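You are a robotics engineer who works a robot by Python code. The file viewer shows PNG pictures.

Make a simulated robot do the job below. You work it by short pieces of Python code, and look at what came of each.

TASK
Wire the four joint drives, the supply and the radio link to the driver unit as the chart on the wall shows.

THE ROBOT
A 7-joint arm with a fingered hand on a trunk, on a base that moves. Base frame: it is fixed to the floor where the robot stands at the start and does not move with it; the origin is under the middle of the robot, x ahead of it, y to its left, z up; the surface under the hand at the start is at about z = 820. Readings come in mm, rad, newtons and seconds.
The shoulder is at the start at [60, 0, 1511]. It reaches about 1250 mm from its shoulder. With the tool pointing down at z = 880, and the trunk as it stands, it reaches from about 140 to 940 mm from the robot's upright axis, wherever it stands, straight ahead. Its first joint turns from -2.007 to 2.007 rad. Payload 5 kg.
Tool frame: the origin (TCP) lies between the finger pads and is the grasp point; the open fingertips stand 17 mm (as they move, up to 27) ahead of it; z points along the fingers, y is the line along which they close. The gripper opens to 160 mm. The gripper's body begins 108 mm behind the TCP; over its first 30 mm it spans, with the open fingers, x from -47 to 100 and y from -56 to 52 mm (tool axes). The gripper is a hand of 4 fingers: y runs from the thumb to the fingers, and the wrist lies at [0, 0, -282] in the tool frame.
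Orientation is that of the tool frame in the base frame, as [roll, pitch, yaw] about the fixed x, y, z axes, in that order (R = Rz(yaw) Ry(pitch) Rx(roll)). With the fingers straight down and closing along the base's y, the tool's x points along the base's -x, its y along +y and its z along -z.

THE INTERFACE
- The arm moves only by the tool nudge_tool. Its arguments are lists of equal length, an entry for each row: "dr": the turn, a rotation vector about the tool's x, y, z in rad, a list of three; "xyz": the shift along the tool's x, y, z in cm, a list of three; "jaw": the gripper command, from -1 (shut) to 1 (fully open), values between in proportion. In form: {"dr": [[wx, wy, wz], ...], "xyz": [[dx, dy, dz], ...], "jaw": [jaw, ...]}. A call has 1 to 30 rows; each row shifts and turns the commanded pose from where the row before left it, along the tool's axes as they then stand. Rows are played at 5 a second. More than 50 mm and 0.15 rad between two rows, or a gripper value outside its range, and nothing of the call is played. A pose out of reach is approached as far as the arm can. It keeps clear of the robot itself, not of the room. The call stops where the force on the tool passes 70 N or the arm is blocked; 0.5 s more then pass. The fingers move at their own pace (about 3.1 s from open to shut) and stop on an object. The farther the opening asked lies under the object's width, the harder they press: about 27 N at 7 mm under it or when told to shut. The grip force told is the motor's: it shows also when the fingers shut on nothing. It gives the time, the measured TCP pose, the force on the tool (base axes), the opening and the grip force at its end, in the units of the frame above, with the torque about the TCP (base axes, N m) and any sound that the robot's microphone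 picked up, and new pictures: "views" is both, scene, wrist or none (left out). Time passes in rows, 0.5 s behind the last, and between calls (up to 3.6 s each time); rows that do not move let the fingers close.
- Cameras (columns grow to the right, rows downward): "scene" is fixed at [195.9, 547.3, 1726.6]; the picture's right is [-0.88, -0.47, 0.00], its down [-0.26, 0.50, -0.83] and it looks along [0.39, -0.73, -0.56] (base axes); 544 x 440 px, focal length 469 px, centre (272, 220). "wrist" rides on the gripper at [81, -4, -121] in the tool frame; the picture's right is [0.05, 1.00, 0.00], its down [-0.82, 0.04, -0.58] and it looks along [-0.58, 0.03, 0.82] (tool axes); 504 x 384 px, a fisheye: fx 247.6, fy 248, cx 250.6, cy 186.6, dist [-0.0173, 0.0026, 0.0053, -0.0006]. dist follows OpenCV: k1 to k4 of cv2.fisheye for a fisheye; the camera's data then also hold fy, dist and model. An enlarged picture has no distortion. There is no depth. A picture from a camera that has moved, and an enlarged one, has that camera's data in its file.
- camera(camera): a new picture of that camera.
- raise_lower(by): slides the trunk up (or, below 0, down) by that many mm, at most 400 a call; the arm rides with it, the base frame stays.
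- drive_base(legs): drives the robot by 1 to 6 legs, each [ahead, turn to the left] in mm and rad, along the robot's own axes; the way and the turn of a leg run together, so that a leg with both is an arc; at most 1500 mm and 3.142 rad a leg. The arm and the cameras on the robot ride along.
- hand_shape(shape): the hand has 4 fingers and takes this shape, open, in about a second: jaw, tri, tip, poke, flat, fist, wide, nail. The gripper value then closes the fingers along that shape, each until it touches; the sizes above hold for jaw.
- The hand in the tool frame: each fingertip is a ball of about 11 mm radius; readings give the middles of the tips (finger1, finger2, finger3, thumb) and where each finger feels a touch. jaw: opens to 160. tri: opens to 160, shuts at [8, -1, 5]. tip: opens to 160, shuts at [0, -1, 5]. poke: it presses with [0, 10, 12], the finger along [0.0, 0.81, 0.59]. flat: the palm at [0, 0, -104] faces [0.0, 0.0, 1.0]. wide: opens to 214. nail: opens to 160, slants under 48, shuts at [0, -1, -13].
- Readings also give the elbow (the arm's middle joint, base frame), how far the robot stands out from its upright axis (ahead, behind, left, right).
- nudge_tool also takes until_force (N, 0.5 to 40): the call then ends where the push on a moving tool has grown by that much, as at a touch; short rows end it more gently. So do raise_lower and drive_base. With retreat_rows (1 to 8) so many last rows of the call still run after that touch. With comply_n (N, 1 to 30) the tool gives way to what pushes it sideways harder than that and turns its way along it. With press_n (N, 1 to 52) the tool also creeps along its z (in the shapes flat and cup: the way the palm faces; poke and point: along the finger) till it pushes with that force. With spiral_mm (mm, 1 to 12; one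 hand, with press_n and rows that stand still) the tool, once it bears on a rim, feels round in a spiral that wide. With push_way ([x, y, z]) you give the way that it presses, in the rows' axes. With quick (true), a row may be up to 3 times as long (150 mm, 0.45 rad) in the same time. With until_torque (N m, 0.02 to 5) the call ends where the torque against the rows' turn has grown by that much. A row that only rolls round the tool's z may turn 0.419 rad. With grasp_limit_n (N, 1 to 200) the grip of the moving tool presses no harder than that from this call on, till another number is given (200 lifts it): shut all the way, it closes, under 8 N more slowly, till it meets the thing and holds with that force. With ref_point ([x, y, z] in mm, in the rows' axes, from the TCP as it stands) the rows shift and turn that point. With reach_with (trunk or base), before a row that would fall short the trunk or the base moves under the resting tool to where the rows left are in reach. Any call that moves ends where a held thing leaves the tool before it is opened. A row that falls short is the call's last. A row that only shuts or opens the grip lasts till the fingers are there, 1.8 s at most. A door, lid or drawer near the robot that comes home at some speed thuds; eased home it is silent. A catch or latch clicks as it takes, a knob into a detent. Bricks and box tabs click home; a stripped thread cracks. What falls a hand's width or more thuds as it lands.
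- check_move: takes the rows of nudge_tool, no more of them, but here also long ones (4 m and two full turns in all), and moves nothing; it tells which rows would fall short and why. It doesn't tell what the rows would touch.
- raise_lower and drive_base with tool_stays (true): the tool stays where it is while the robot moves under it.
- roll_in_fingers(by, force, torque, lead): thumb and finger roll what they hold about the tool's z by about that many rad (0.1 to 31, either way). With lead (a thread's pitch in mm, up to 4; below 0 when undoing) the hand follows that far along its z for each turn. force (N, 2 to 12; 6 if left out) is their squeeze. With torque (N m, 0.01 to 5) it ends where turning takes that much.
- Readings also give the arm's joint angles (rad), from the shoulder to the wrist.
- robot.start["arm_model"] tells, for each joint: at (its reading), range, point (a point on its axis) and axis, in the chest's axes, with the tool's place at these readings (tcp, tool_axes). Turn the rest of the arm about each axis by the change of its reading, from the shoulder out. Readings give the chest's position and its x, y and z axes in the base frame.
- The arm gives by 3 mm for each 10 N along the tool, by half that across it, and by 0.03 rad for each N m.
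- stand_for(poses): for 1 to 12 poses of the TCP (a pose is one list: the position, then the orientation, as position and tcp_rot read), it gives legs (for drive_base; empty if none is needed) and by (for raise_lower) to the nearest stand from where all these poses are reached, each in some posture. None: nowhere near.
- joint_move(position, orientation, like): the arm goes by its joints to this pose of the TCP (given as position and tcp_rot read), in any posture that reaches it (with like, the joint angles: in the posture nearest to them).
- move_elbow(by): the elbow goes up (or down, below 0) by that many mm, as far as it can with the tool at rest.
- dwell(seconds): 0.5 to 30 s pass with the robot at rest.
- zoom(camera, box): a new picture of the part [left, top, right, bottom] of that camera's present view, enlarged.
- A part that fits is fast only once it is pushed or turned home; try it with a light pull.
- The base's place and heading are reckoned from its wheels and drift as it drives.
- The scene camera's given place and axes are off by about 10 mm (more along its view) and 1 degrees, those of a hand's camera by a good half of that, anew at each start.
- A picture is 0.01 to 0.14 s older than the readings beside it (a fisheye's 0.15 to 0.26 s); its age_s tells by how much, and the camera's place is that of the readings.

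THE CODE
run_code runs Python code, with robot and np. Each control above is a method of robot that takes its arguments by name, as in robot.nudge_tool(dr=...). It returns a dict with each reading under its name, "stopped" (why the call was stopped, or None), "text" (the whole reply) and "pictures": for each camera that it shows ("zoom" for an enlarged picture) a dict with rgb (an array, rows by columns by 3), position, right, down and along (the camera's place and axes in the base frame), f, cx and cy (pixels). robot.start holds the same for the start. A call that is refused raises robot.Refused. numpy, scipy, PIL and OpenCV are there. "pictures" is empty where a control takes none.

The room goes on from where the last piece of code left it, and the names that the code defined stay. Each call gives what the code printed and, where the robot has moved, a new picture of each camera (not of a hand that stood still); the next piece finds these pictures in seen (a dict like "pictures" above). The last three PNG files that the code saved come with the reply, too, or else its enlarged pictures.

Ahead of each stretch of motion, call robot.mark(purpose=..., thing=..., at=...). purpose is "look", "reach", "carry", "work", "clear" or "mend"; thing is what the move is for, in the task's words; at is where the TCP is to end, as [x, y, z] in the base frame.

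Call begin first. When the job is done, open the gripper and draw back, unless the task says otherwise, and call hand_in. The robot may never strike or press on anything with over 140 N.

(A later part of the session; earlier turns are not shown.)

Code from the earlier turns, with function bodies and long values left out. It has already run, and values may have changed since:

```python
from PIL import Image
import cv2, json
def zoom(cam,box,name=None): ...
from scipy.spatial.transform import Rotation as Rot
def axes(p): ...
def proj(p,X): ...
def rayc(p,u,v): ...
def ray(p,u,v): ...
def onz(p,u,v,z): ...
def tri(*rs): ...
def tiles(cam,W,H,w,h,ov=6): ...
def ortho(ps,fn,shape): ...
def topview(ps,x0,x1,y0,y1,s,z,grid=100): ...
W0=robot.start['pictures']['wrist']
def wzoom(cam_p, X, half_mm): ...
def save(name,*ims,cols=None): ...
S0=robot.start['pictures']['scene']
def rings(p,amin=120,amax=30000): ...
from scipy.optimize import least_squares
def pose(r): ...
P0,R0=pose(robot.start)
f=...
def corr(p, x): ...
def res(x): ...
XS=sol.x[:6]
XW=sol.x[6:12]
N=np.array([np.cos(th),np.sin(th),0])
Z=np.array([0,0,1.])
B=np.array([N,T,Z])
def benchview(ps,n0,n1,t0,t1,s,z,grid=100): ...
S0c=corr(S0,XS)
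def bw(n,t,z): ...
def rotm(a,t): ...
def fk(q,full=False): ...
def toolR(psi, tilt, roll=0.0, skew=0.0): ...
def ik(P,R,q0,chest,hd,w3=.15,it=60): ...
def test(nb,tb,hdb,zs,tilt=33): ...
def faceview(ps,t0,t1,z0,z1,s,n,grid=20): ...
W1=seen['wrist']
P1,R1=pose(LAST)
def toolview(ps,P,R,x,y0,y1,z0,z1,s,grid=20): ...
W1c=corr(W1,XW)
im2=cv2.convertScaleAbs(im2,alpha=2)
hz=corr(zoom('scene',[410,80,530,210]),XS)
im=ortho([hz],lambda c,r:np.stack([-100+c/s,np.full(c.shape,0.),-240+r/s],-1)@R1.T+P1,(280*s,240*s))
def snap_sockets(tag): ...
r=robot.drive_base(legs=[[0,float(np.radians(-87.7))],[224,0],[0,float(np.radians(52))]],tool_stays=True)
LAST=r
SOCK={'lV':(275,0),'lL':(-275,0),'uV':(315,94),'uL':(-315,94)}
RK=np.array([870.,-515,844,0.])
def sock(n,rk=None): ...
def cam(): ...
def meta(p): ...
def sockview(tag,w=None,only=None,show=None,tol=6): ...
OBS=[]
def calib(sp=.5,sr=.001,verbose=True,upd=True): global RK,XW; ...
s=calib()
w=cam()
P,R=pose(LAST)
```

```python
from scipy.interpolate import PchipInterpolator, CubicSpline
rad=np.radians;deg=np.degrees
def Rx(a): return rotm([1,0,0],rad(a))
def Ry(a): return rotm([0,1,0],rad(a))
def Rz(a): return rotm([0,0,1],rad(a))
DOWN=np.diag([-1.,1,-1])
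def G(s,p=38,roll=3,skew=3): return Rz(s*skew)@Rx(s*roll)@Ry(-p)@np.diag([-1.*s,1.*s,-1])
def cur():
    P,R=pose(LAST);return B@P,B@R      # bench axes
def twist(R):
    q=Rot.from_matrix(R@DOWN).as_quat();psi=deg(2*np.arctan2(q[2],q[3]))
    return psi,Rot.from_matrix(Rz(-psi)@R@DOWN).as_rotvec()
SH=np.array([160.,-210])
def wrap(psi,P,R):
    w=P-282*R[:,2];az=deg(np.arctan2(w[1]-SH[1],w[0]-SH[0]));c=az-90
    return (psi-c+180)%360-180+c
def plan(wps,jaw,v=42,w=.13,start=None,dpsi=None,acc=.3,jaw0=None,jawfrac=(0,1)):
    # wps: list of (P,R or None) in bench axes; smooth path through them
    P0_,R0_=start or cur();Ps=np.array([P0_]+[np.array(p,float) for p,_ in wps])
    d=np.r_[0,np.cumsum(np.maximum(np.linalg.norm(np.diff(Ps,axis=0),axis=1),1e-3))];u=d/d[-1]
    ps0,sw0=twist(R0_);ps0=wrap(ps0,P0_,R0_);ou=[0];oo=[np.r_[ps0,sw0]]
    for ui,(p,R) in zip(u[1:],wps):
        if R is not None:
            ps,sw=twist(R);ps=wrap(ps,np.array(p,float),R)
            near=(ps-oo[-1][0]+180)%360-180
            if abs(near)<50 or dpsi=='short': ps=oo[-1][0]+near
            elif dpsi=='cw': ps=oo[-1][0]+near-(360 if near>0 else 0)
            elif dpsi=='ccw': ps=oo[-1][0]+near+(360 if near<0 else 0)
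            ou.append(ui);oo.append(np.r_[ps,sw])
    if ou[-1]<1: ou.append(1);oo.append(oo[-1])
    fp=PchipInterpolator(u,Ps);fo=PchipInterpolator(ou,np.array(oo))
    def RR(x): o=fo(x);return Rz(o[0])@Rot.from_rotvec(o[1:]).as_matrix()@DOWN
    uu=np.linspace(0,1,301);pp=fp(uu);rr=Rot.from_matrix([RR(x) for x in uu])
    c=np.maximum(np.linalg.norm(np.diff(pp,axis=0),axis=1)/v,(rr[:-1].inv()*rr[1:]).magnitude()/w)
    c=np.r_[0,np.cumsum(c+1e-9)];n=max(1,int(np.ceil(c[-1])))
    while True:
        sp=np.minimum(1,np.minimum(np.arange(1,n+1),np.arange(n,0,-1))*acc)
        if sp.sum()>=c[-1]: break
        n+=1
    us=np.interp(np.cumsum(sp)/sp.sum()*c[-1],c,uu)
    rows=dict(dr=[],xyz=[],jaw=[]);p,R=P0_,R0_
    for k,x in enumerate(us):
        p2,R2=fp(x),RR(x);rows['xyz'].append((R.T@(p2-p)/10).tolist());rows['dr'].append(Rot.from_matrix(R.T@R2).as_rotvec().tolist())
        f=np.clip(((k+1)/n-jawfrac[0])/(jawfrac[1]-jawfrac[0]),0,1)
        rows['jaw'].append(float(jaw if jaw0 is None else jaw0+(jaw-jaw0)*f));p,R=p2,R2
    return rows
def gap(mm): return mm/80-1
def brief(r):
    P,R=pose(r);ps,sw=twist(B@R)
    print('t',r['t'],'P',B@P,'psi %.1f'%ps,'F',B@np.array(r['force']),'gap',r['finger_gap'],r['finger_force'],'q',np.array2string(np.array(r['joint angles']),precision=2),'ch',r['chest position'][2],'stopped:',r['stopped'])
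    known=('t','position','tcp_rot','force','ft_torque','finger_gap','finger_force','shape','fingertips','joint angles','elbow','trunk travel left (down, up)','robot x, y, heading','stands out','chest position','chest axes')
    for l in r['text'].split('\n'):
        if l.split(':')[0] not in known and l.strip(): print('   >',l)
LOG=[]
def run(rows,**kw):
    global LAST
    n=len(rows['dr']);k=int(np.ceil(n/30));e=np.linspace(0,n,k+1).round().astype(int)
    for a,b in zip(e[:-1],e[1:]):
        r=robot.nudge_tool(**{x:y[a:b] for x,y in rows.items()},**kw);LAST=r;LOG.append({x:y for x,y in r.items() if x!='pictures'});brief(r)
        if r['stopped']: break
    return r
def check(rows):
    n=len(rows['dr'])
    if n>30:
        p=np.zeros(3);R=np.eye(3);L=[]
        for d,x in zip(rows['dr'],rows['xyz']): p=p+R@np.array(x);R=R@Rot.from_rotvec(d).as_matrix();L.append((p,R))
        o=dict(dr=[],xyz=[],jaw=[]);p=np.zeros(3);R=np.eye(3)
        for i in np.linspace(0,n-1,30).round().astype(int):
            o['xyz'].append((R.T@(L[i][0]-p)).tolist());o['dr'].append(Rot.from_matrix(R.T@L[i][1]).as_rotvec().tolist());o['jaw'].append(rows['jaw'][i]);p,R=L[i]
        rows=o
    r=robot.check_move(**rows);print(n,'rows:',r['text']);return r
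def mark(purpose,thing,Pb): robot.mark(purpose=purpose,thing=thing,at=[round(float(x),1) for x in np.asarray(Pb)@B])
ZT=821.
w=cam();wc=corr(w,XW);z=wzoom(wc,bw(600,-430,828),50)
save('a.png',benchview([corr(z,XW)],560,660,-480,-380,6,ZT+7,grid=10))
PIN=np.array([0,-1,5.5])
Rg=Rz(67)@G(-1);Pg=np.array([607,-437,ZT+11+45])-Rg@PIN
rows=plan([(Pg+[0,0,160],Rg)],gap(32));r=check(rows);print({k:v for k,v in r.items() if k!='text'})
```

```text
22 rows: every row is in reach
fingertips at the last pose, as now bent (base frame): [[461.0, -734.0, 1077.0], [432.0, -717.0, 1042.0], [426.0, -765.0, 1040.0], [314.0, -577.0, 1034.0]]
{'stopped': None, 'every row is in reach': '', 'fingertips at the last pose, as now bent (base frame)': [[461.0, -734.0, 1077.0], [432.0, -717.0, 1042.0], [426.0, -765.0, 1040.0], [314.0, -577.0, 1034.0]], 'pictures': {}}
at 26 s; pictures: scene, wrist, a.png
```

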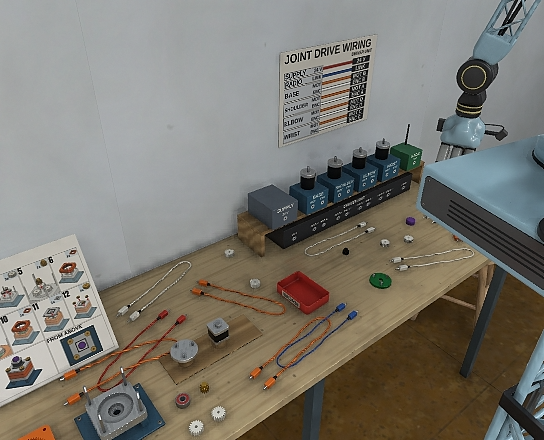

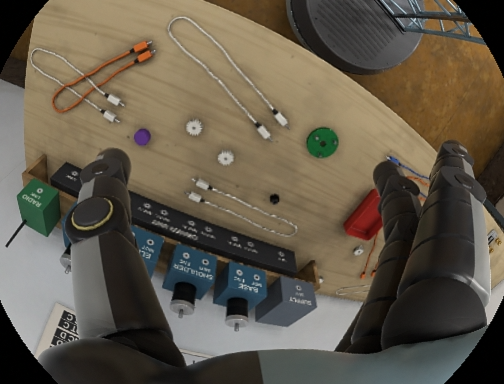

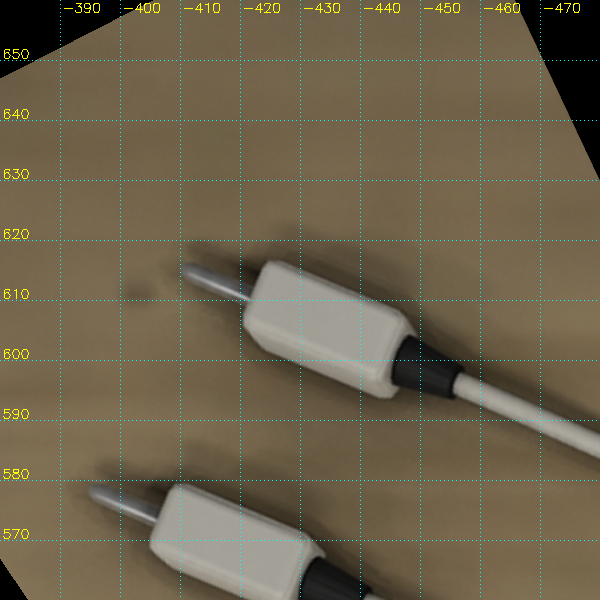

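```python
OBS[-1]['tcp']=pose(LAST)
Pg=np.array([603.5,-438,ZT+11+40])-Rg@PIN
mark('reach','white encoder cable, first plug',Pg)
r=robot.raise_lower(by=-160);LAST=r;brief(r)
v=sockview('low',tol=12);v['tcp']=pose(LAST)
rows=plan([(Pg,Rg)],gap(32));c=check(rows)
if 'every row is in reach' in c['text']:
    r=run(rows);print(r['fingertips'],'target',Pg)
    v=sockview('pre1',tol=14);v['tcp']=pose(LAST);s=calib()
    w=cam();wc=corr(w,XW);z=wzoom(wc,bw(603,-436,828),35);save('a.png',z,wzoom(S0c,B.T@Pg,130))
```

```text
t 28.3 P [ 534.1 -500.4  968.9] psi 24.4 F [1.5 0.  0.4] gap 159.8 0.0 q [ 0.82  0.77  0.39  2.27 -1.09  0.3  -1.65] ch 1353.9 stopped: None
low 8 zooms ['lAE', 'lAM', 'lBE', 'lBM', 'lL', 'lV', 'uBE', 'uBM', 'uSE', 'uSM', 'uWE', 'uWM']
22 rows: every row is in reach
fingertips at the last pose, as now bent (base frame): [[456.0, -734.0, 910.0], [427.0, -717.0, 875.0], [421.0, -765.0, 874.0], [310.0, -577.0, 867.0]]
t 33.1 P [ 601.  -440.2  875.4] psi 244.9 F [0.2 1.4 0. ] gap 33.3 0.1 q [ 1.15  1.21  0.57  2.02  0.13  0.33 -0.71] ch 1353.9 stopped: None
   > joints allow a turn about the tool's z of: [4.538, -3.491]
[[30.8, 125.4, -15.0], [0.0, 25.6, 6.1], [-30.2, 124.9, -15.9], [-0.5, -29.1, 3.8]] target [ 602.7 -441.4  876.4]
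pre1 3 zooms ['lAE', 'lAM', 'lBE', 'lBM', 'lCE', 'lCM', 'lV']
cost 37.1 n=34 XW [-1.63  3.72  1.07] [ 0.11 -0.18  0.34] sd [0.71 1.21 3.93] [0.06 0.11 0.18] RK [ 872.1  -515.43  845.98] -0.36 sd [1.15 1.41 3.86]
   stand [-0.04 -0.05  0.14] [ 0.02 -0.04  0.06]
   low [0.05 0.02 0.08] [-0.    0.01  0.08]
   pre1 [-0.04  0.08 -0.21] [-0.02  0.02 -0.34]
at 33 s; pictures: scene, wrist, a.png
```

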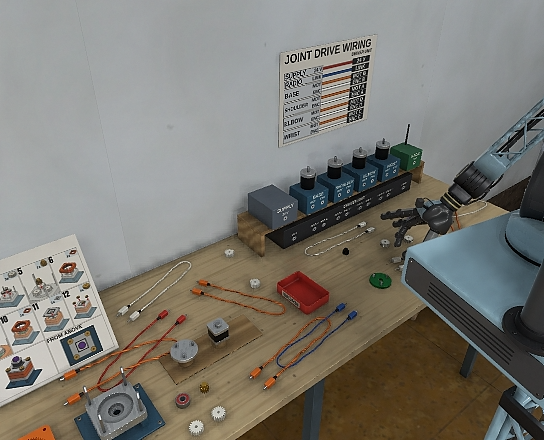

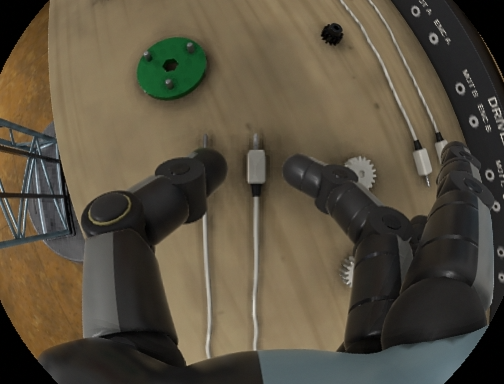

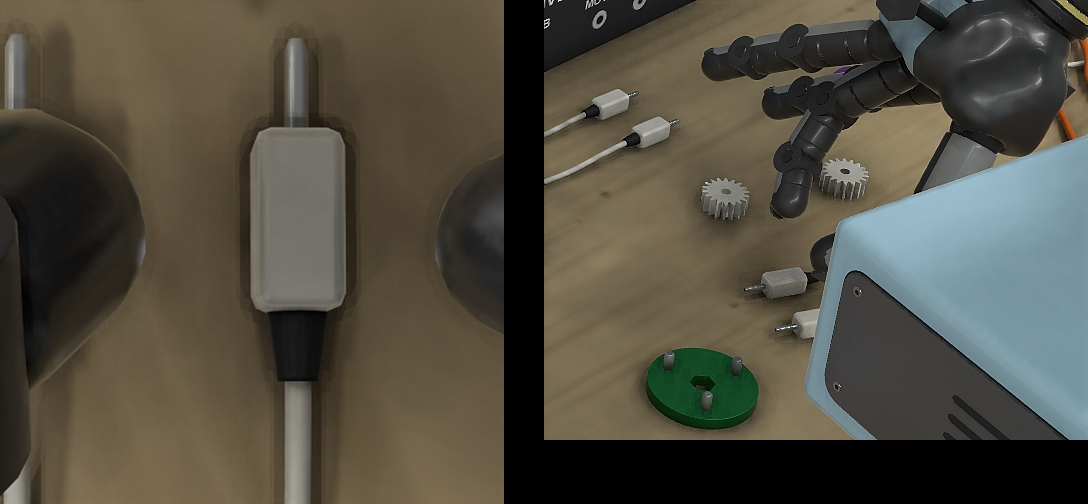

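```python
s=calib(sp=.7,sr=.003)
print('cmd psi',twist(Rg)[0],'err deg',deg(Rot.from_matrix(Rg@cur()[1].T).as_rotvec()))
P,R=pose(LAST);print(R.T@(w['position']-P),np.array2string(axes(w)@R,precision=4))
zz=[corr(zoom('wrist',b),XW) for b in ([60,120,260,330],[260,120,460,330])]
im=toolview(zz,P,R,11.5,-100,100,-110,30,6,grid=10);im=cv2.convertScaleAbs(im,alpha=2)
save('a.png',im)
S1=corr(zoom('scene',[385,195,455,270]),XS)
save('b.png',S1,zoom('wrist',[165,130,245,210]),zoom('wrist',[275,135,360,220]))
```

```text
cost 25.8 n=34 XW [-1.24  4.42  1.19] [ 0.17 -0.17  0.23] sd [0.83 1.27 3.95] [0.11 0.17 0.28] RK [ 872.22 -514.9   845.97] -0.32 sd [1.24 2.05 3.91]
   stand [-0.03 -0.01  0.17] [ 0.02 -0.04  0.15]
   low [ 0.04  0.05 -0.05] [0.   0.02 0.2 ]
   pre1 [-0.05  0.08 -0.08] [ 0.02 -0.   -0.43]
cmd psi 245.03319090486283 err deg [ 0.1 -0.2  0.1]
[  80.2   -3.4 -120.5] [[ 0.0518  0.9987  0.0021]
 [-0.8151  0.0435 -0.5777]
 [-0.577   0.0282  0.8163]]
at 33 s; pictures: a.png, b.png
```

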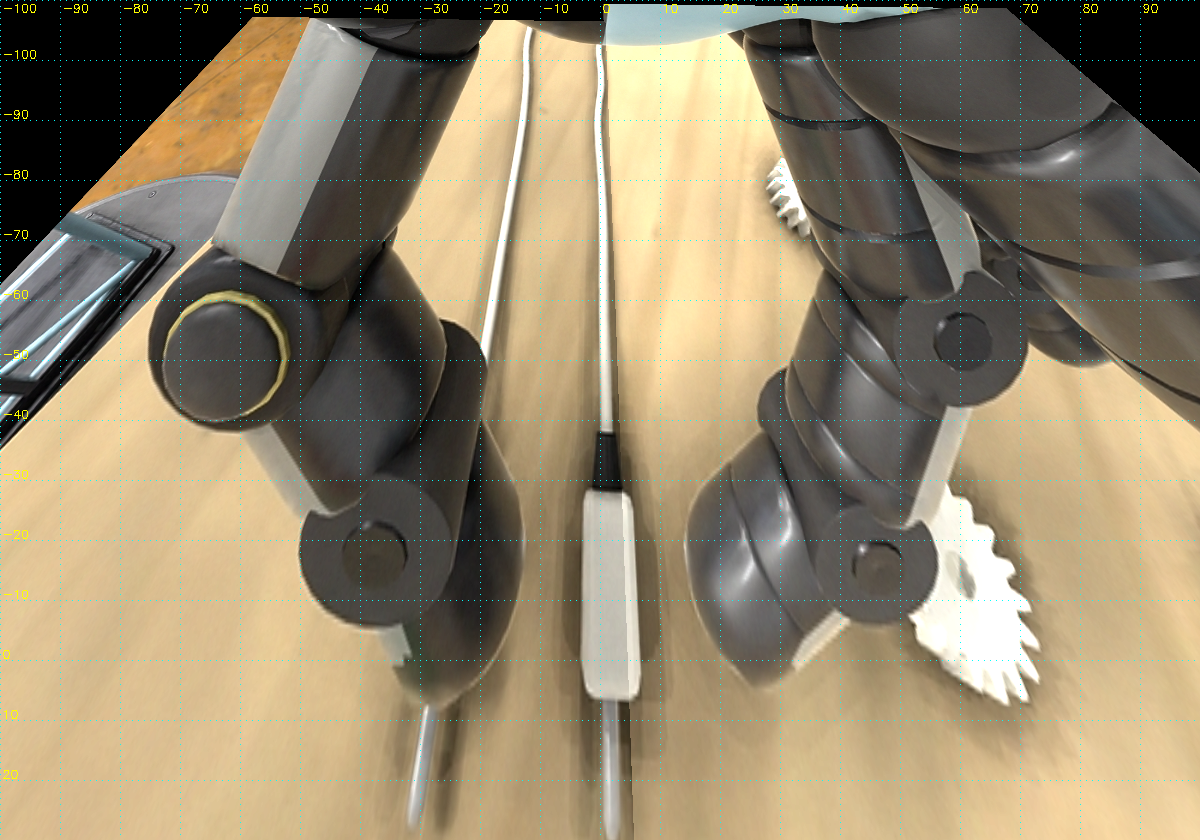

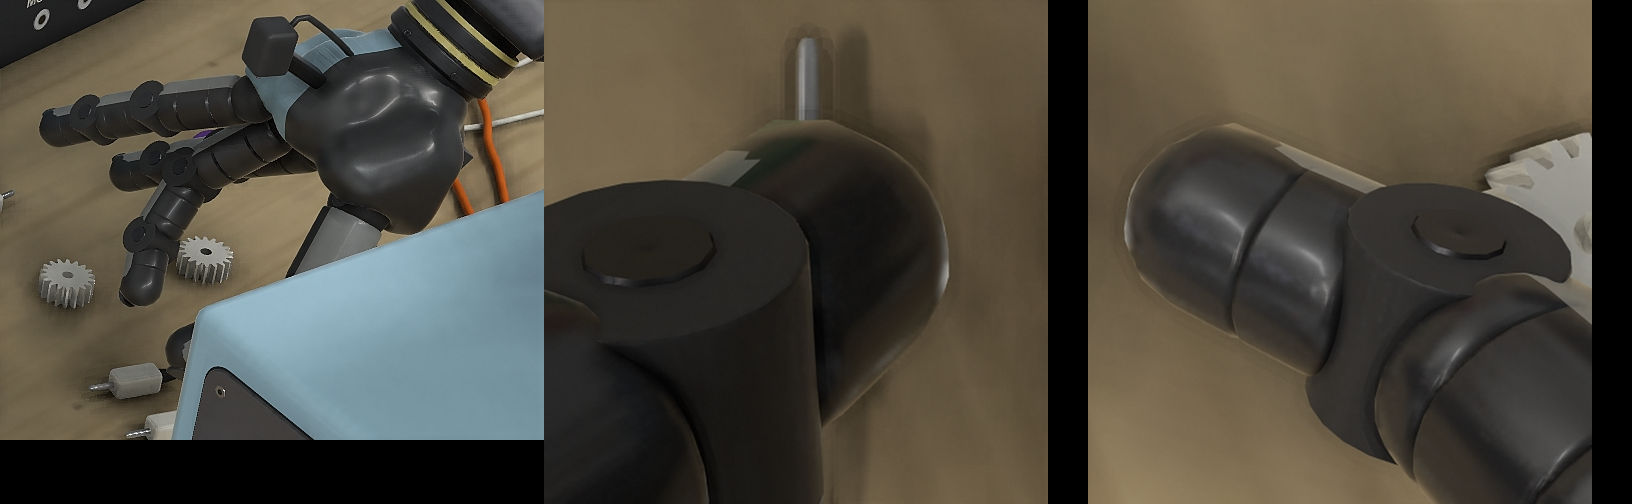

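```python
from scipy.spatial import ConvexHull
from scipy.ndimage import map_coordinates, gaussian_filter
PIN=np.array([0,0,5.])
DIM=dict(L=26.,W=14.,c=2.2,bl=10.,br0=4.3,br1=2.9)
PINS={'white':(12.,1.6),'blue':(10.,1.75),'orange':(9.,2.6),'red':(9.,2.6)}
def parts(kind,dim=None,pin=None):
    # plug frame: origin at the middle of the body's front face, x along the pin, z up
    d=dim or DIM;pl,pr=pin or PINS[kind];h=d['W']/2;c=d['c'];V=[]
    dirs=[np.array(v,float)/np.linalg.norm(v) for v in((1,0,0),(0,1,0),(0,0,1),(1,1,0),(1,0,1),(0,1,1),(1,1,1))]
    for sx in(-1,1):
        for sy in(-1,1):
            for sz in(-1,1):
                for u in dirs: V.append(np.array([sx,sy,sz])*(np.array([d['L']/2-c,h-c,h-c])+c*u)+[-d['L']/2,0,0])
    a=np.linspace(0,2*np.pi,20,endpoint=False);ring=lambda x,r:np.c_[np.full(20,x),r*np.cos(a),r*np.sin(a)]
    return [np.array(V),np.r_[ring(0,pr),ring(pl-1.3,pr),ring(pl-.4,pr*.78),ring(pl,pr*.45)],np.r_[ring(-d['L'],d['br0']),ring(-d['L']-d['bl'],d['br1'])]]
def contour(p,X,R,kind,occ=(),step=4,dim=None):
    prt=parts(kind,dim);eqs=[ConvexHull(v).equations for v in prt];o=R.T@(p['position']-X);out=[]
    for i,V in enumerate(prt):
        uv=proj(p,V@R.T+X);hv=ConvexHull(uv).vertices;cen=uv[hv].mean(0);rem=0
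        for a,b in zip(hv,np.roll(hv,-1)):
            e=uv[b]-uv[a];l=np.linalg.norm(e);nr=np.array([e[1],-e[0]])/max(l,1e-9)
            if nr@(uv[a]-cen)<0:nr=-nr
            s=rem
            while s<l:
                Q=V[a]+(V[b]-V[a])*s/l;q=uv[a]+e*s/l;s+=step;dd=o-Q;hid=False
                for j,E in enumerate(eqs):
                    if j==i: continue
                    num=-(E[:,:3]@Q+E[:,3]-.35);den=E[:,:3]@dd
                    with np.errstate(all='ignore'): tt=num/den
                    t0=max([0.004]+list(tt[den<0]));t1=min([1]+list(tt[den>0]))
                    if t0<t1: hid=True
                Qw=R@Q+X;dw=p['position']-Qw;dw/=np.linalg.norm(dw)
                for C,rr in occ:
                    tt=(C-Qw)@dw
                    if np.linalg.norm(Qw+dw*tt-C)<rr and tt>-3: hid=True
                if not hid: out.append((i,Q,q,nr))
            rem=s-l
    return out
def feat(p):
    if 'ft' not in p:
        im=gaussian_filter(p['rgb'].astype(float),(1,1,0))+12;l=np.log(im);m=l.mean(2,keepdims=True)
        p['ft']=np.concatenate([m,3.5*(l-m)],2)
    return p['ft']
def fitplug(ps,X,R,kind,sig=(5,5,5,10,10,10),occ=(),ks=(14,10,7,5,3,3),prior=None,verbose=True):
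    # sig: prior spread of shift (bench n,t,z) and of turn about the plug's own axes (deg)
    Xp,Rp=prior or (X,R);sig=np.array(sig,float);cen=np.array([-13.,0,0])
    def un(x): Rn=Rp@Rot.from_rotvec(rad(x[3:])).as_matrix();return Xp+Rp@cen+x[:3]-Rn@cen,Rn
    x=np.r_[X+R@cen-Xp-Rp@cen,deg(Rot.from_matrix(Rp.T@R).as_rotvec())]
    for k in ks:
        X,R=un(x);M=[]
        for p in ps:
            F=feat(p);h,w=F.shape[:2];sc=p['f']/np.linalg.norm(B.T@X-p['position'])
            C=contour(p,B.T@X,B.T@R,kind,[(B.T@c,r) for c,r in occ],step=max(1.5,sc*.5));kk=max(2.,k*sc/8)
            C=[c for c in C if 3<c[2][0]<w-3 and 3<c[2][1]<h-3]
            if not C: continue
            q=np.array([c[2] for c in C]);nr=np.array([c[3] for c in C]);ss=np.arange(-kk-1,kk+1.01,.25)
            pts=q[:,None]+nr[:,None]*ss[None,:,None]-.5
            v=np.stack([map_coordinates(F[...,ch],[pts[...,1],pts[...,0]],order=1,mode='nearest') for ch in range(4)],-1)
            g=np.linalg.norm(v[:,8:]-v[:,:-8],axis=2);s2=ss[4:-4];j=(g*np.exp(-.5*(s2/kk/1.2)**2)).argmax(1);gm=g[np.arange(len(j)),j]
            M.append((p,np.array([c[1] for c in C]),q+nr*s2[j][:,None],nr,np.clip((gm-.04)/.15,0,1),sc))
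        def res(x):
            X,R=un(x);r=[x/sig]
            for p,Q,q,nr,wt,sc in M:
                e=((proj(p,(Q@R.T+X)@B)-q)*nr).sum(1)/max(1.,.15*sc);f=max(.7,k/4);e=np.sign(e)*f*np.sqrt(np.log1p((e/f)**2));r.append(e*wt*.5)
            return np.concatenate(r)
        s=least_squares(res,x);x=s.x
    X,R=un(x);sd=np.sqrt(np.diag(np.linalg.inv(s.jac.T@s.jac)))
    if verbose: print('plug',X,'roll,pitch,yaw',Rot.from_matrix(R).as_euler('xyz',degrees=True),'rms %.2f'%np.sqrt(2*s.cost/len(s.fun)),'sd',np.array2string(sd,precision=2))
    return X,R
def overlay(p,X,R,kind,occ=(),up=1,crop=None,extra=()):
    im=cv2.resize(p['rgb'],None,fx=up,fy=up,interpolation=cv2.INTER_CUBIC)
    for i,Q,q,nr in contour(p,B.T@X,B.T@R,kind,[(B.T@c,r) for c,r in occ],step=4/up):
        cv2.circle(im,(int(q[0]*up),int(q[1]*up)),0,(0,255,0),-1)
    for E in extra:
        q=proj(p,B.T@E)*up;cv2.drawMarker(im,(int(q[0]),int(q[1])),(255,0,255),0,9)
    if crop:
        c=proj(p,B.T@(X-13*R[:,0]))*up;a=int(max(0,c[1]-crop));b=int(max(0,c[0]-crop));im=im[a:a+2*crop,b:b+2*crop]
    return im
ZT=822.
zc=corr(z,XW)
pts={k:B@onz(zc,*uv,ZT+h) for k,(uv,h) in dict(tip=((295,38),7),front=((297,127),12),rear=((298,311),12),boot=((298,381),7),l=((250.5,220),12),r=((346,220),12),bl=((271,312),7),br=((326,312),7),el=((277,380),7),er=((319,380),7),pl=((284.5,90),7),pr=((308,90),7),cl=((285,450),4),cr=((310,450),4)).items()}
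dd=lambda a,b:round(float(np.linalg.norm((pts[a]-pts[b])[:2])),2)
print('pin',dd('tip','front'),'L',dd('front','rear'),'boot',dd('rear','boot'),'W',dd('l','r'),dd('bl','br'),dd('el','er'),'pin d',dd('pl','pr'),'cable',dd('cl','cr'))
d=pts['tip']-pts['boot'];X0_=np.r_[pts['front'][:2],ZT+7];Ra=Rz(deg(np.arctan2(d[1],d[0])))
Xa,Ra=fitplug([zc],X0_,Ra,'white',sig=(5,5,5,3,2,10))
save('a.png',overlay(zc,Xa,Ra,'white',up=2))
```

```text
pin 13.87 L 25.7 boot 9.69 W 13.34 7.87 5.99 pin d 3.39 cable 3.62
plug [ 615.6 -423.   829. ] roll,pitch,yaw [ 0.   0.  66.6] rms 0.42 sd [0.29 0.22 1.61 1.5  1.66 0.3 ]
at 33 s; pictures: a.png
```

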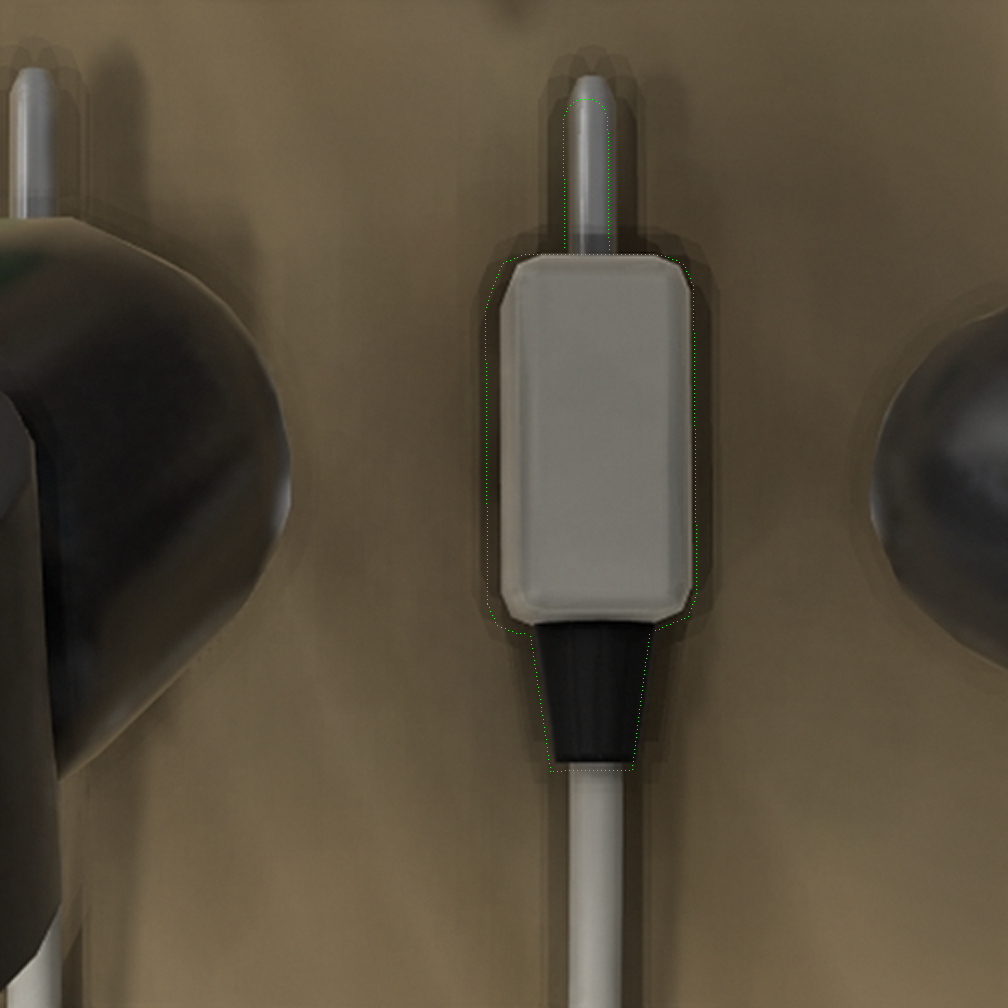

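```python
_ls=least_squares
def least_squares(f,x0,**kw):
    x0=np.asarray(x0,float)
    if kw: return _ls(f,x0,**kw)
    s=_ls(lambda y:f(y-1+x0),np.ones(len(x0)));s.x=s.x-1+x0;return s
DIM=dict(L=25.7,W=13.3,c=2.0,bl=9.8,br0=4.0,br1=3.0);PINS['white']=(14.,1.7)
def edge_res(p,X,R,kind,k=4):
    F=feat(p);C=contour(p,B.T@X,B.T@R,kind,step=2);q=np.array([c[2] for c in C]);nr=np.array([c[3] for c in C]);ss=np.arange(-k-1,k+1.01,.25)
    pts=q[:,None]+nr[:,None]*ss[None,:,None]-.5
    v=np.stack([map_coordinates(F[...,ch],[pts[...,1],pts[...,0]],order=1,mode='nearest') for ch in range(4)],-1)
    g=np.linalg.norm(v[:,8:]-v[:,:-8],axis=2);e=ss[4:-4][g.argmax(1)]/(p['f']/np.linalg.norm(B.T@X-p['position']))
    o=np.array([R.T@B@axes(p).T@np.r_[n,0] for n in nr]);I=np.array([c[0] for c in C])
    for i,nm in enumerate(('body','pin','boot')):
        print(nm,{a:round(float(np.median(e[(I==i)&m])),2) for a,m in(('front',o[:,0]>.9),('rear',o[:,0]<-.9),('left',o[:,1]>.95),('right',o[:,1]<-.95),('corner',abs(o[:,0]*o[:,1])>.35)) if ((I==i)&m).any()})
Xa,Ra=fitplug([zc],X0_,Ra,'white',sig=(5,5,.1,1,.5,10));edge_res(zc,Xa,Ra,'white')
save('a.png',overlay(zc,Xa,Ra,'white',up=2))
```

```text
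plug [ 616.  -423.1  829. ] roll,pitch,yaw [-2.4 -0.  66.4] rms 0.31 sd [0.04 0.06 0.1  0.44 0.47 0.12]
body {'front': -0.07, 'rear': -0.29, 'left': 0.0, 'right': -0.07, 'corner': -0.29}
pin {'front': -0.33, 'left': -0.04, 'right': 0.04, 'corner': -0.36}
boot {'rear': -0.11, 'left': 0.05, 'right': 0.11}
at 33 s; pictures: a.png
```

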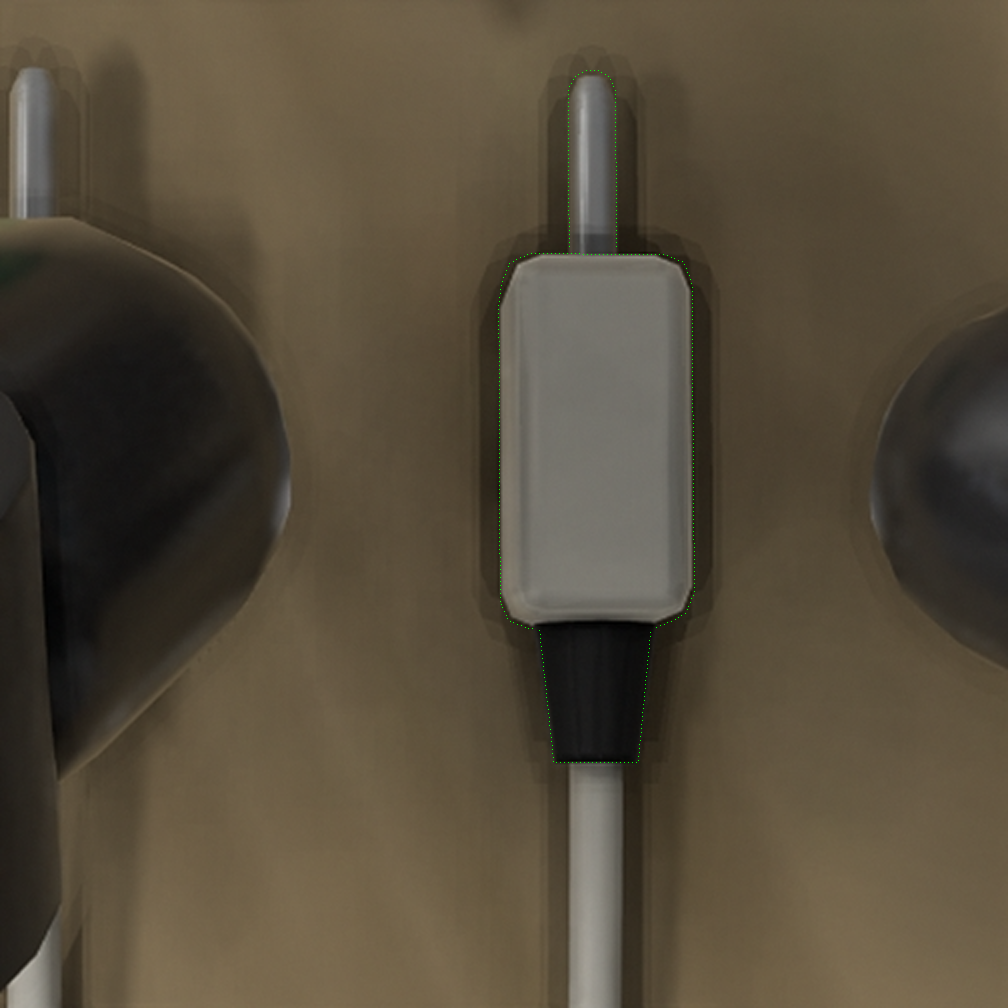

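```python
def balls(P,R,g): return [(P+R@np.array([0,g/2+11,6.]),11.),(P+R@np.array([0,-g/2-13,4.]),13.),(P+R@np.array([30.5,124.5,-15]),11.),(P+R@np.array([-30.5,124.5,-15]),11.)]
def grasp_pose(X,Rp,s,p=38,roll=1.5,skew=3,x=-19,y=0,clear=0,g=14,zt=None):
    yaw=deg(np.arctan2(Rp[1,0],Rp[0,0]));Ry_=Rz(yaw);R=Ry_@G(s,p,roll,skew)
    P=X+Rp@np.array([x,0,0])+Ry_@np.array([0,y,0])-R@PIN
    P[2]+=(ZT if zt is None else zt)+clear-min(c[2]-r for c,r in balls(P,R,g));return P,R
def line(d,step,jaw,R=None):
    R=cur()[1] if R is None else R;d=np.array(d,float);n=max(1,int(np.ceil(np.linalg.norm(d)/step-1e-6)))
    return dict(dr=[[0,0,0]]*n,xyz=[(R.T@d/n/10).tolist()]*n,jaw=[jaw]*n)
def cat(*rs): return {k:sum((r[k] for r in rs),[]) for k in('dr','xyz','jaw')}
def hold(n,jaw): return dict(dr=[[0,0,0]]*n,xyz=[[0,0,0]]*n,jaw=[jaw]*n)
Pq,Rq=grasp_pose(Xa,Ra,-1,x=-33,y=-1.3,clear=7,g=19)
print(Pq,[round(c[2]-r-ZT,1) for c,r in balls(Pq,Rq,19)])
mark('reach','white encoder cable, first plug',grasp_pose(Xa,Ra,-1)[0])
r=run(plan([(Pq,Rq)],gap(19),v=12));print(r['fingertips'])
r=run(line([0,0,-14],.8,gap(19)),until_force=2.5);print(r['fingertips'],r['ft_torque'])
P,R=cur();print([round(c[2]-r_,1) for c,r_ in balls(P,R,19)])
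w=cam();z2=corr(wzoom(corr(w,XW),B.T@(Xa-15*Ra[:,0]),40),XW);save('a.png',overlay(z2,Xa,Ra,'white',up=2))
```

```text
[ 602.6 -456.6  845.7] [np.float64(8.6), np.float64(7.0), np.float64(46.6), np.float64(9.0)]
t 34.7 P [ 603.8 -458.6  845.3] psi 244.2 F [-0.6 -0.3  0.2] gap 18.5 0.1 q [ 1.14  1.27  0.55  1.95  0.12  0.36 -0.72] ch 1353.9 stopped: None
   > joints allow a turn about the tool's z of: [4.538, -3.316]
[[30.8, 115.6, -6.6], [-0.3, 19.2, 5.7], [-30.1, 123.0, -13.6], [-0.1, -20.6, 4.2]]
t 37.0 P [ 603.6 -458.3  840. ] psi 244.1 F [ 0.7 -0.9  2.2] gap 18.5 0.0 q [ 1.14  1.28  0.54  1.94  0.12  0.36 -0.72] ch 1353.9 stopped: stopped in row 9: the force on the tool changed by as much as was asked; the commanded pose now lies on the row's line, as far along as the tool got
   > touch: [-, -, -, [-8.0, -23.6, 18.8]]
   > joints allow a turn about the tool's z of: [4.538, -3.316]
   > stopped in row 9: the force on the tool changed by as much as was asked; the commanded pose now lies on the row's line, as far along as the tool got
[[30.4, 122.9, -13.3], [-0.3, 19.2, 5.7], [-30.0, 123.6, -15.4], [-0.1, -22.3, 4.0]] [0.01, 0.01, 0.01]
[np.float64(825.0), np.float64(823.1), np.float64(863.8), np.float64(826.0)]
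at 37 s; pictures: scene, wrist, a.png
```

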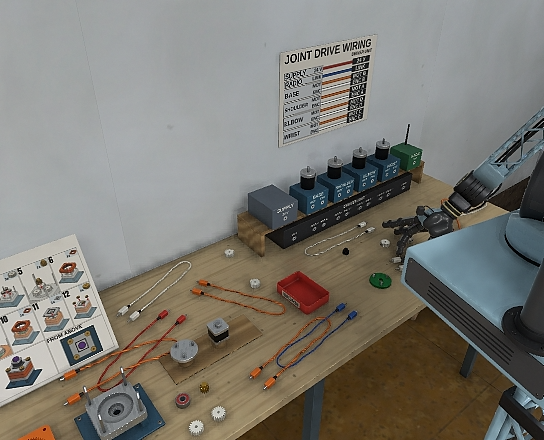

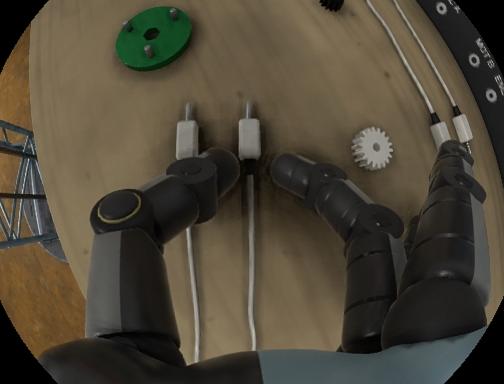

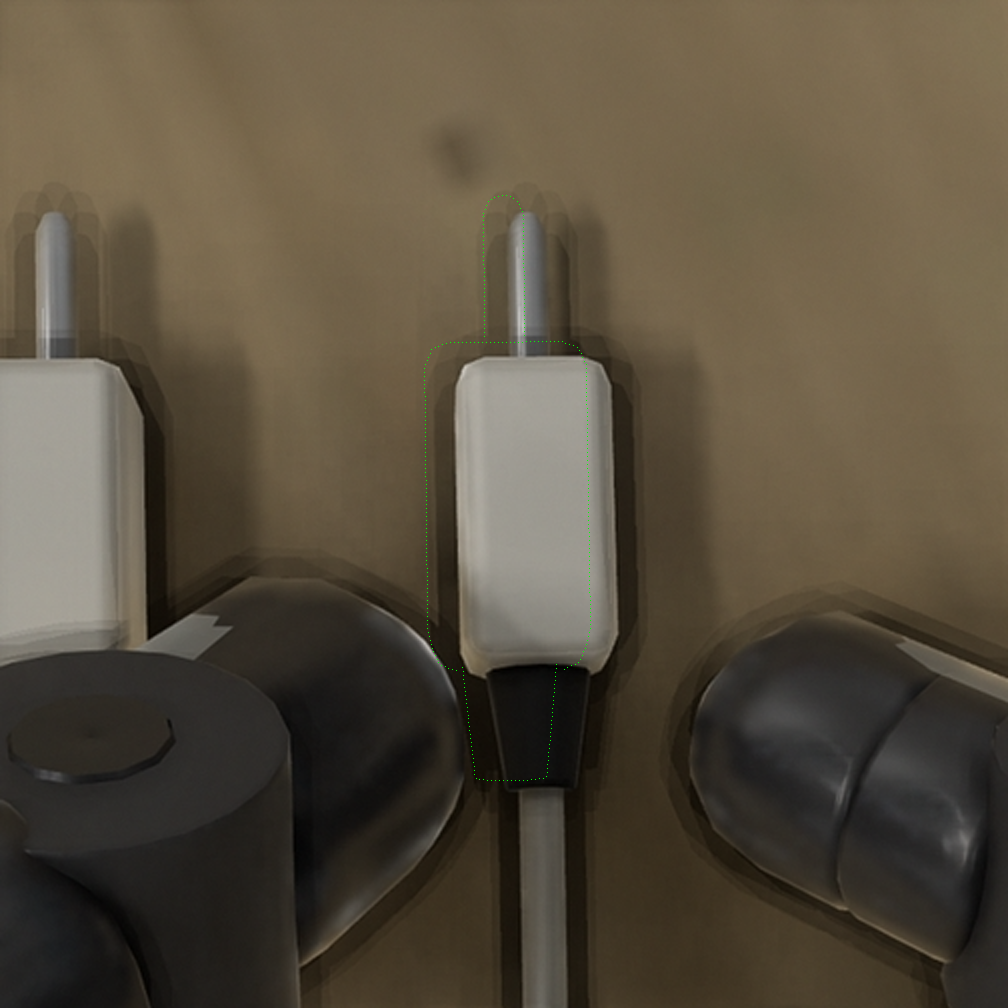

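```python
import os,glob
fs=sorted(glob.glob('*.png'));print(len(fs),fs[:60])
im=Image.open([f for f in fs if 'zoom' in f][5]);print(im.info)
f=zoom('wrist',[255,135,335,215]);t=zoom('wrist',[175,130,255,210])
save('a.png',*[cv2.convertScaleAbs(cv2.resize(x['rgb'],None,fx=1.5,fy=1.5),alpha=1.8) for x in(t,f)])
save('b.png',cv2.resize(zoom('scene',[375,225,425,275])['rgb'],None,fx=2,fy=2))
```

```text
3 ['a.png', 'b.png', 'c.png']
Traceback (most recent call last):
  File "code27", line 4, in <module>
    im=Image.open([f for f in fs if 'zoom' in f][5]);print(im.info)
                  ~~~~~~~~~~~~~~~~~~~~~~~~~~~~~~^^^
IndexError: list index out of range
at 37 s; pictures: none, as the robot has not moved
```

```python
f=zoom('wrist',[255,135,335,215]);t=zoom('wrist',[175,130,255,210])
save('a.png',*[cv2.convertScaleAbs(cv2.resize(x['rgb'],None,fx=1.5,fy=1.5),alpha=1.8) for x in(t,f)])
sc=corr(zoom('scene',[375,225,425,275]),XS)
save('b.png',cv2.resize(sc['rgb'],None,fx=2,fy=2))
print(t['f'],f['f'])
```

```text
1483.6 1467.5
at 37 s; pictures: a.png, b.png
```

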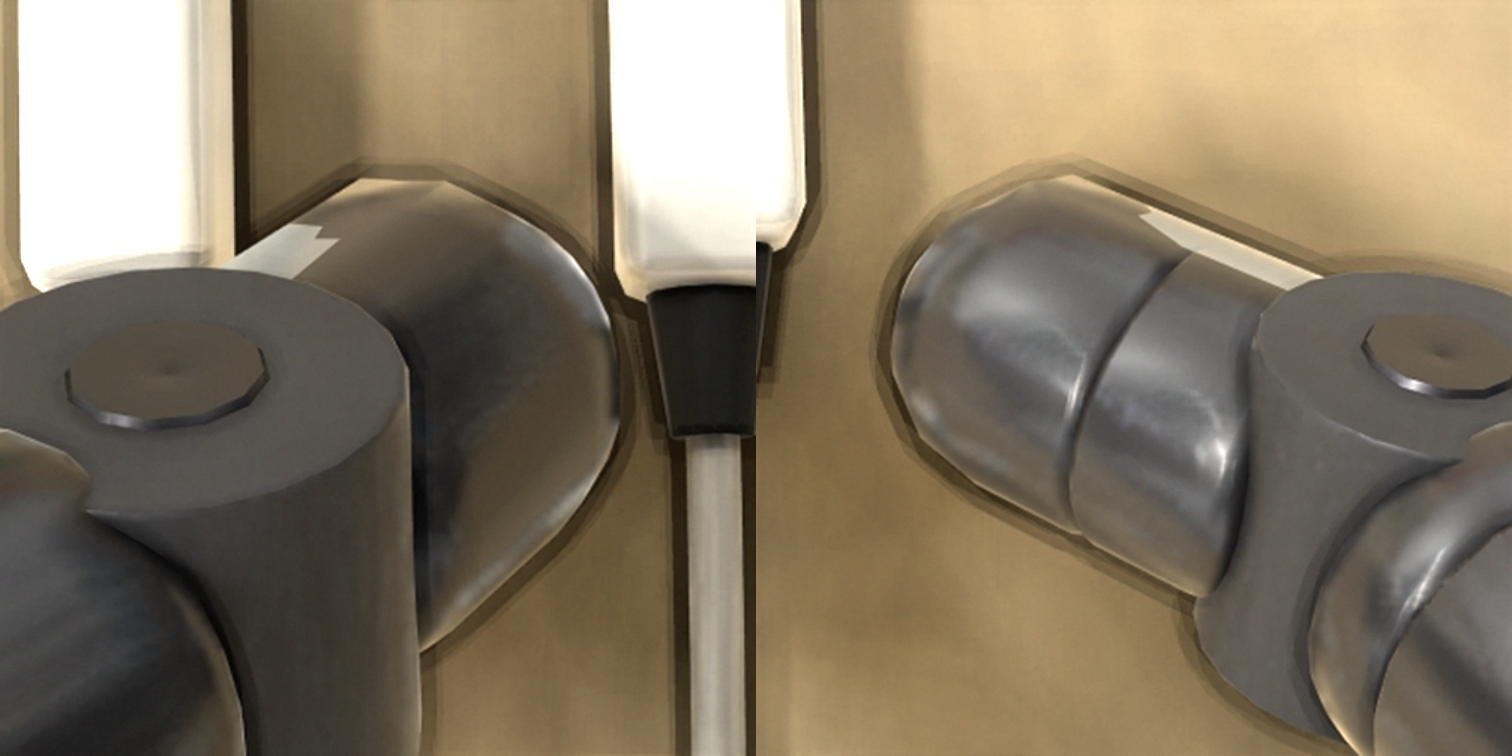

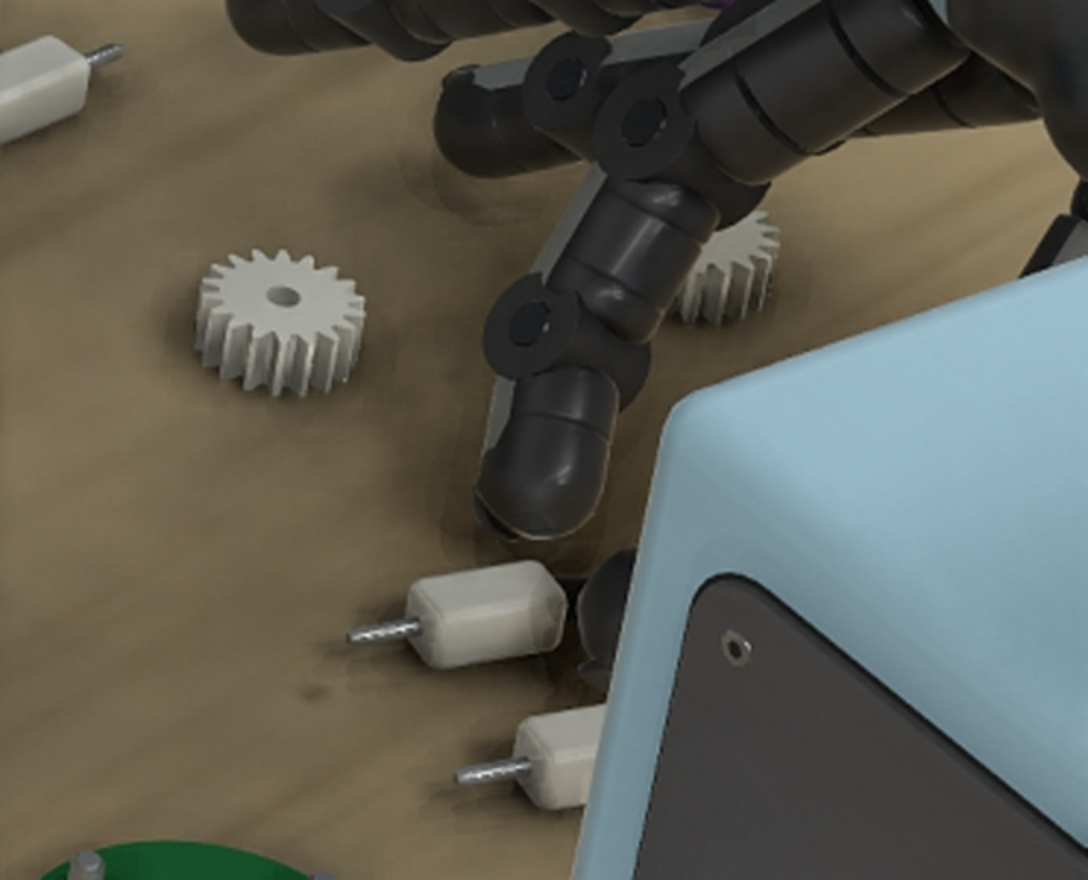

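```python
fc=corr(f,XW)
Xb,Rb=fitplug([z2],Xa+[1.9,-2,0],Ra,'white',sig=(5,5,5,1,.5,10),occ=[(c,r_+2) for c,r_ in balls(P,R,19)[:2]])
tipw=ray(z2,527/2,212/2);tips=ray(sc,346/2,639/2)
ballw=ray(fc,(893+163-756)/1.5,348/1.5);balls_=ray(sc,540/2,478/2)
A_,e1=tri(tipw,tips);B_,e2=tri(ballw,balls_)
print(B@A_,e1,B@B_,e2,'rel',B@(B_-A_),'model ball',balls(P,R,19)[0][0])
print('ball in tool',R.T@(B@B_-P))
g=ray(sc,284/2,296/2);gz=corr(wzoom(corr(w,XW),bw(688,-474,833),25),XW);save('a.png',gz)
```

```text
plug [ 618.  -424.3  826.5] roll,pitch,yaw [-1.9  0.  67.2] rms 0.25 sd [0.08 0.1  0.41 0.57 0.45 0.14]
[ 621.7 -412.1  826.5] [1.99, 1.99] [ 623.9 -465.6  835.3] [1.64, 1.64] rel [  2.2 -53.5   8.8] model ball [ 623.8 -464.2  836. ]
ball in tool [-1.3 21.2  5.8]
at 37 s; pictures: a.png
```

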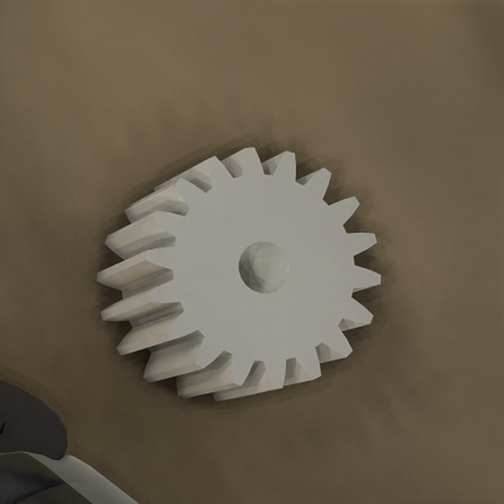

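```python
ZT=820.
P,R=cur();ax=Rb[:,0].copy();ax[2]=0;lf=np.cross(Z,ax)
Rn=rotm(ax,rad(1.2))@R
piv=P+R@np.array([-8,-23,19.])
Pn=piv+Rn@R.T@(P-piv)+ax*15.5+lf*1.4
print([round(c[2]-ZT,1) for c,r_ in balls(Pn,Rn,19)])
r=run(plan([(Pn,Rn)],gap(19),v=6,acc=.5))
w=cam();z3=corr(zoom('wrist',[205,120,295,210]),XW)
r=run(hold(4,-1),grasp_limit_n=12);print(r['fingertips'])
w=cam();z4=corr(zoom('wrist',[205,120,295,210]),XW)
save('a.png',z3,z4,zoom('scene',[372,230,422,275]))
```

```text
[np.float64(15.1), np.float64(16.1), np.float64(51.8), np.float64(14.0)]
t 38.1 P [ 608.6 -443.4  840.2] psi 243.7 F [-0.3  0.2  0. ] gap 18.4 0.0 q [ 1.1   1.27  0.54  1.95  0.13  0.34 -0.69] ch 1353.9 stopped: None
   > touch: [-, -, -, [-7.9, -24.9, 19.2]]
   > joints allow a turn about the tool's z of: [4.538, -3.316]
t 40.0 P [ 610.8 -445.1  840.1] psi 243.9 F [1.4 0.2 3.8] gap 8.3 12.4 q [ 1.11  1.27  0.54  1.95  0.13  0.34 -0.7 ] ch 1353.9 stopped: None
   > mean force: [-0.02, -0.4, 1.34]
   > touch: [-, [-1.9, 5.9, 8.3], [-35.7, 112.3, 2.0], [-1.6, -6.8, 7.7]]
   > joints allow a turn about the tool's z of: [4.538, -3.316]
[[29.5, 108.3, -1.2], [-0.3, 13.2, 6.5], [-30.5, 111.7, -5.6], [-0.1, -17.6, 5.0]]
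at 40 s; pictures: scene, wrist, a.png
```

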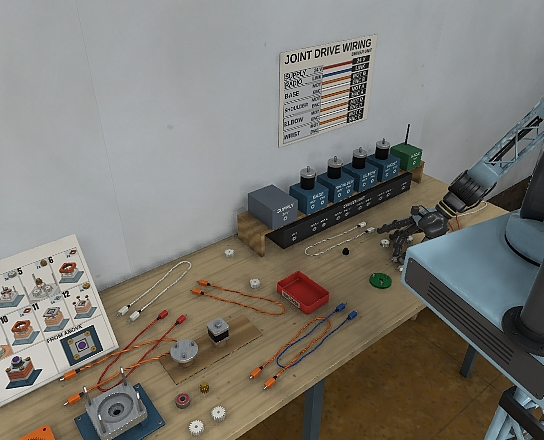

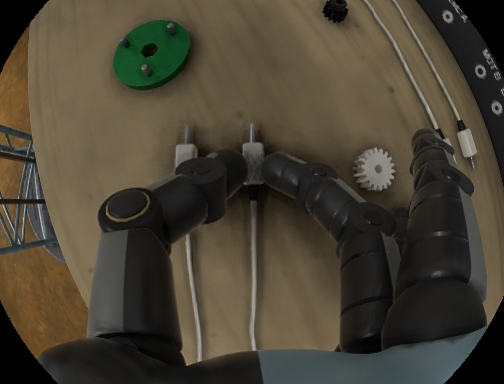

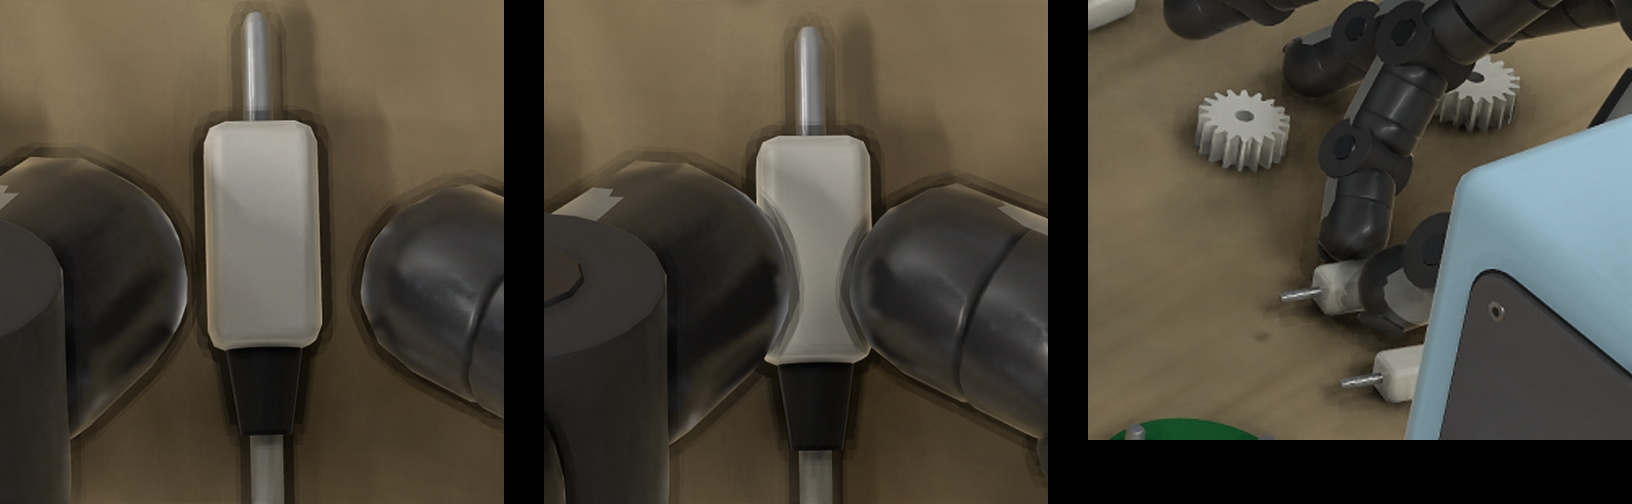

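```python
P,R=cur()
mark('carry','white encoder cable, first plug to ENC C',B@sock('lCE')-[20,0,0])
r=run(plan([(P+[5,-10,70],R)],-1,v=15));print(r['fingertips'])
w=cam();z5=corr(zoom('wrist',[205,120,295,210]),XW);P,R=cur()
sz=corr(wzoom(corr(S0,XS),B.T@P,75),XS)
save('a.png',z5,sz)
```

```text
t 42.0 P [ 614.2 -454.8  910. ] psi 243.6 F [-0.5  0.4 -0.1] gap 8.3 12.2 q [ 1.12  1.14  0.57  2.    0.15  0.42 -0.65] ch 1353.9 stopped: None
   > touch: [-, [-1.9, 6.0, 8.8], -, [-1.7, -7.3, 7.4]]
   > joints allow a turn about the tool's z of: [4.538, -3.491]
[[29.8, 95.9, 4.3], [-0.3, 13.2, 6.5], [-30.4, 94.2, 5.1], [-0.1, -17.6, 5.0]]
at 42 s; pictures: scene, wrist, a.png
```

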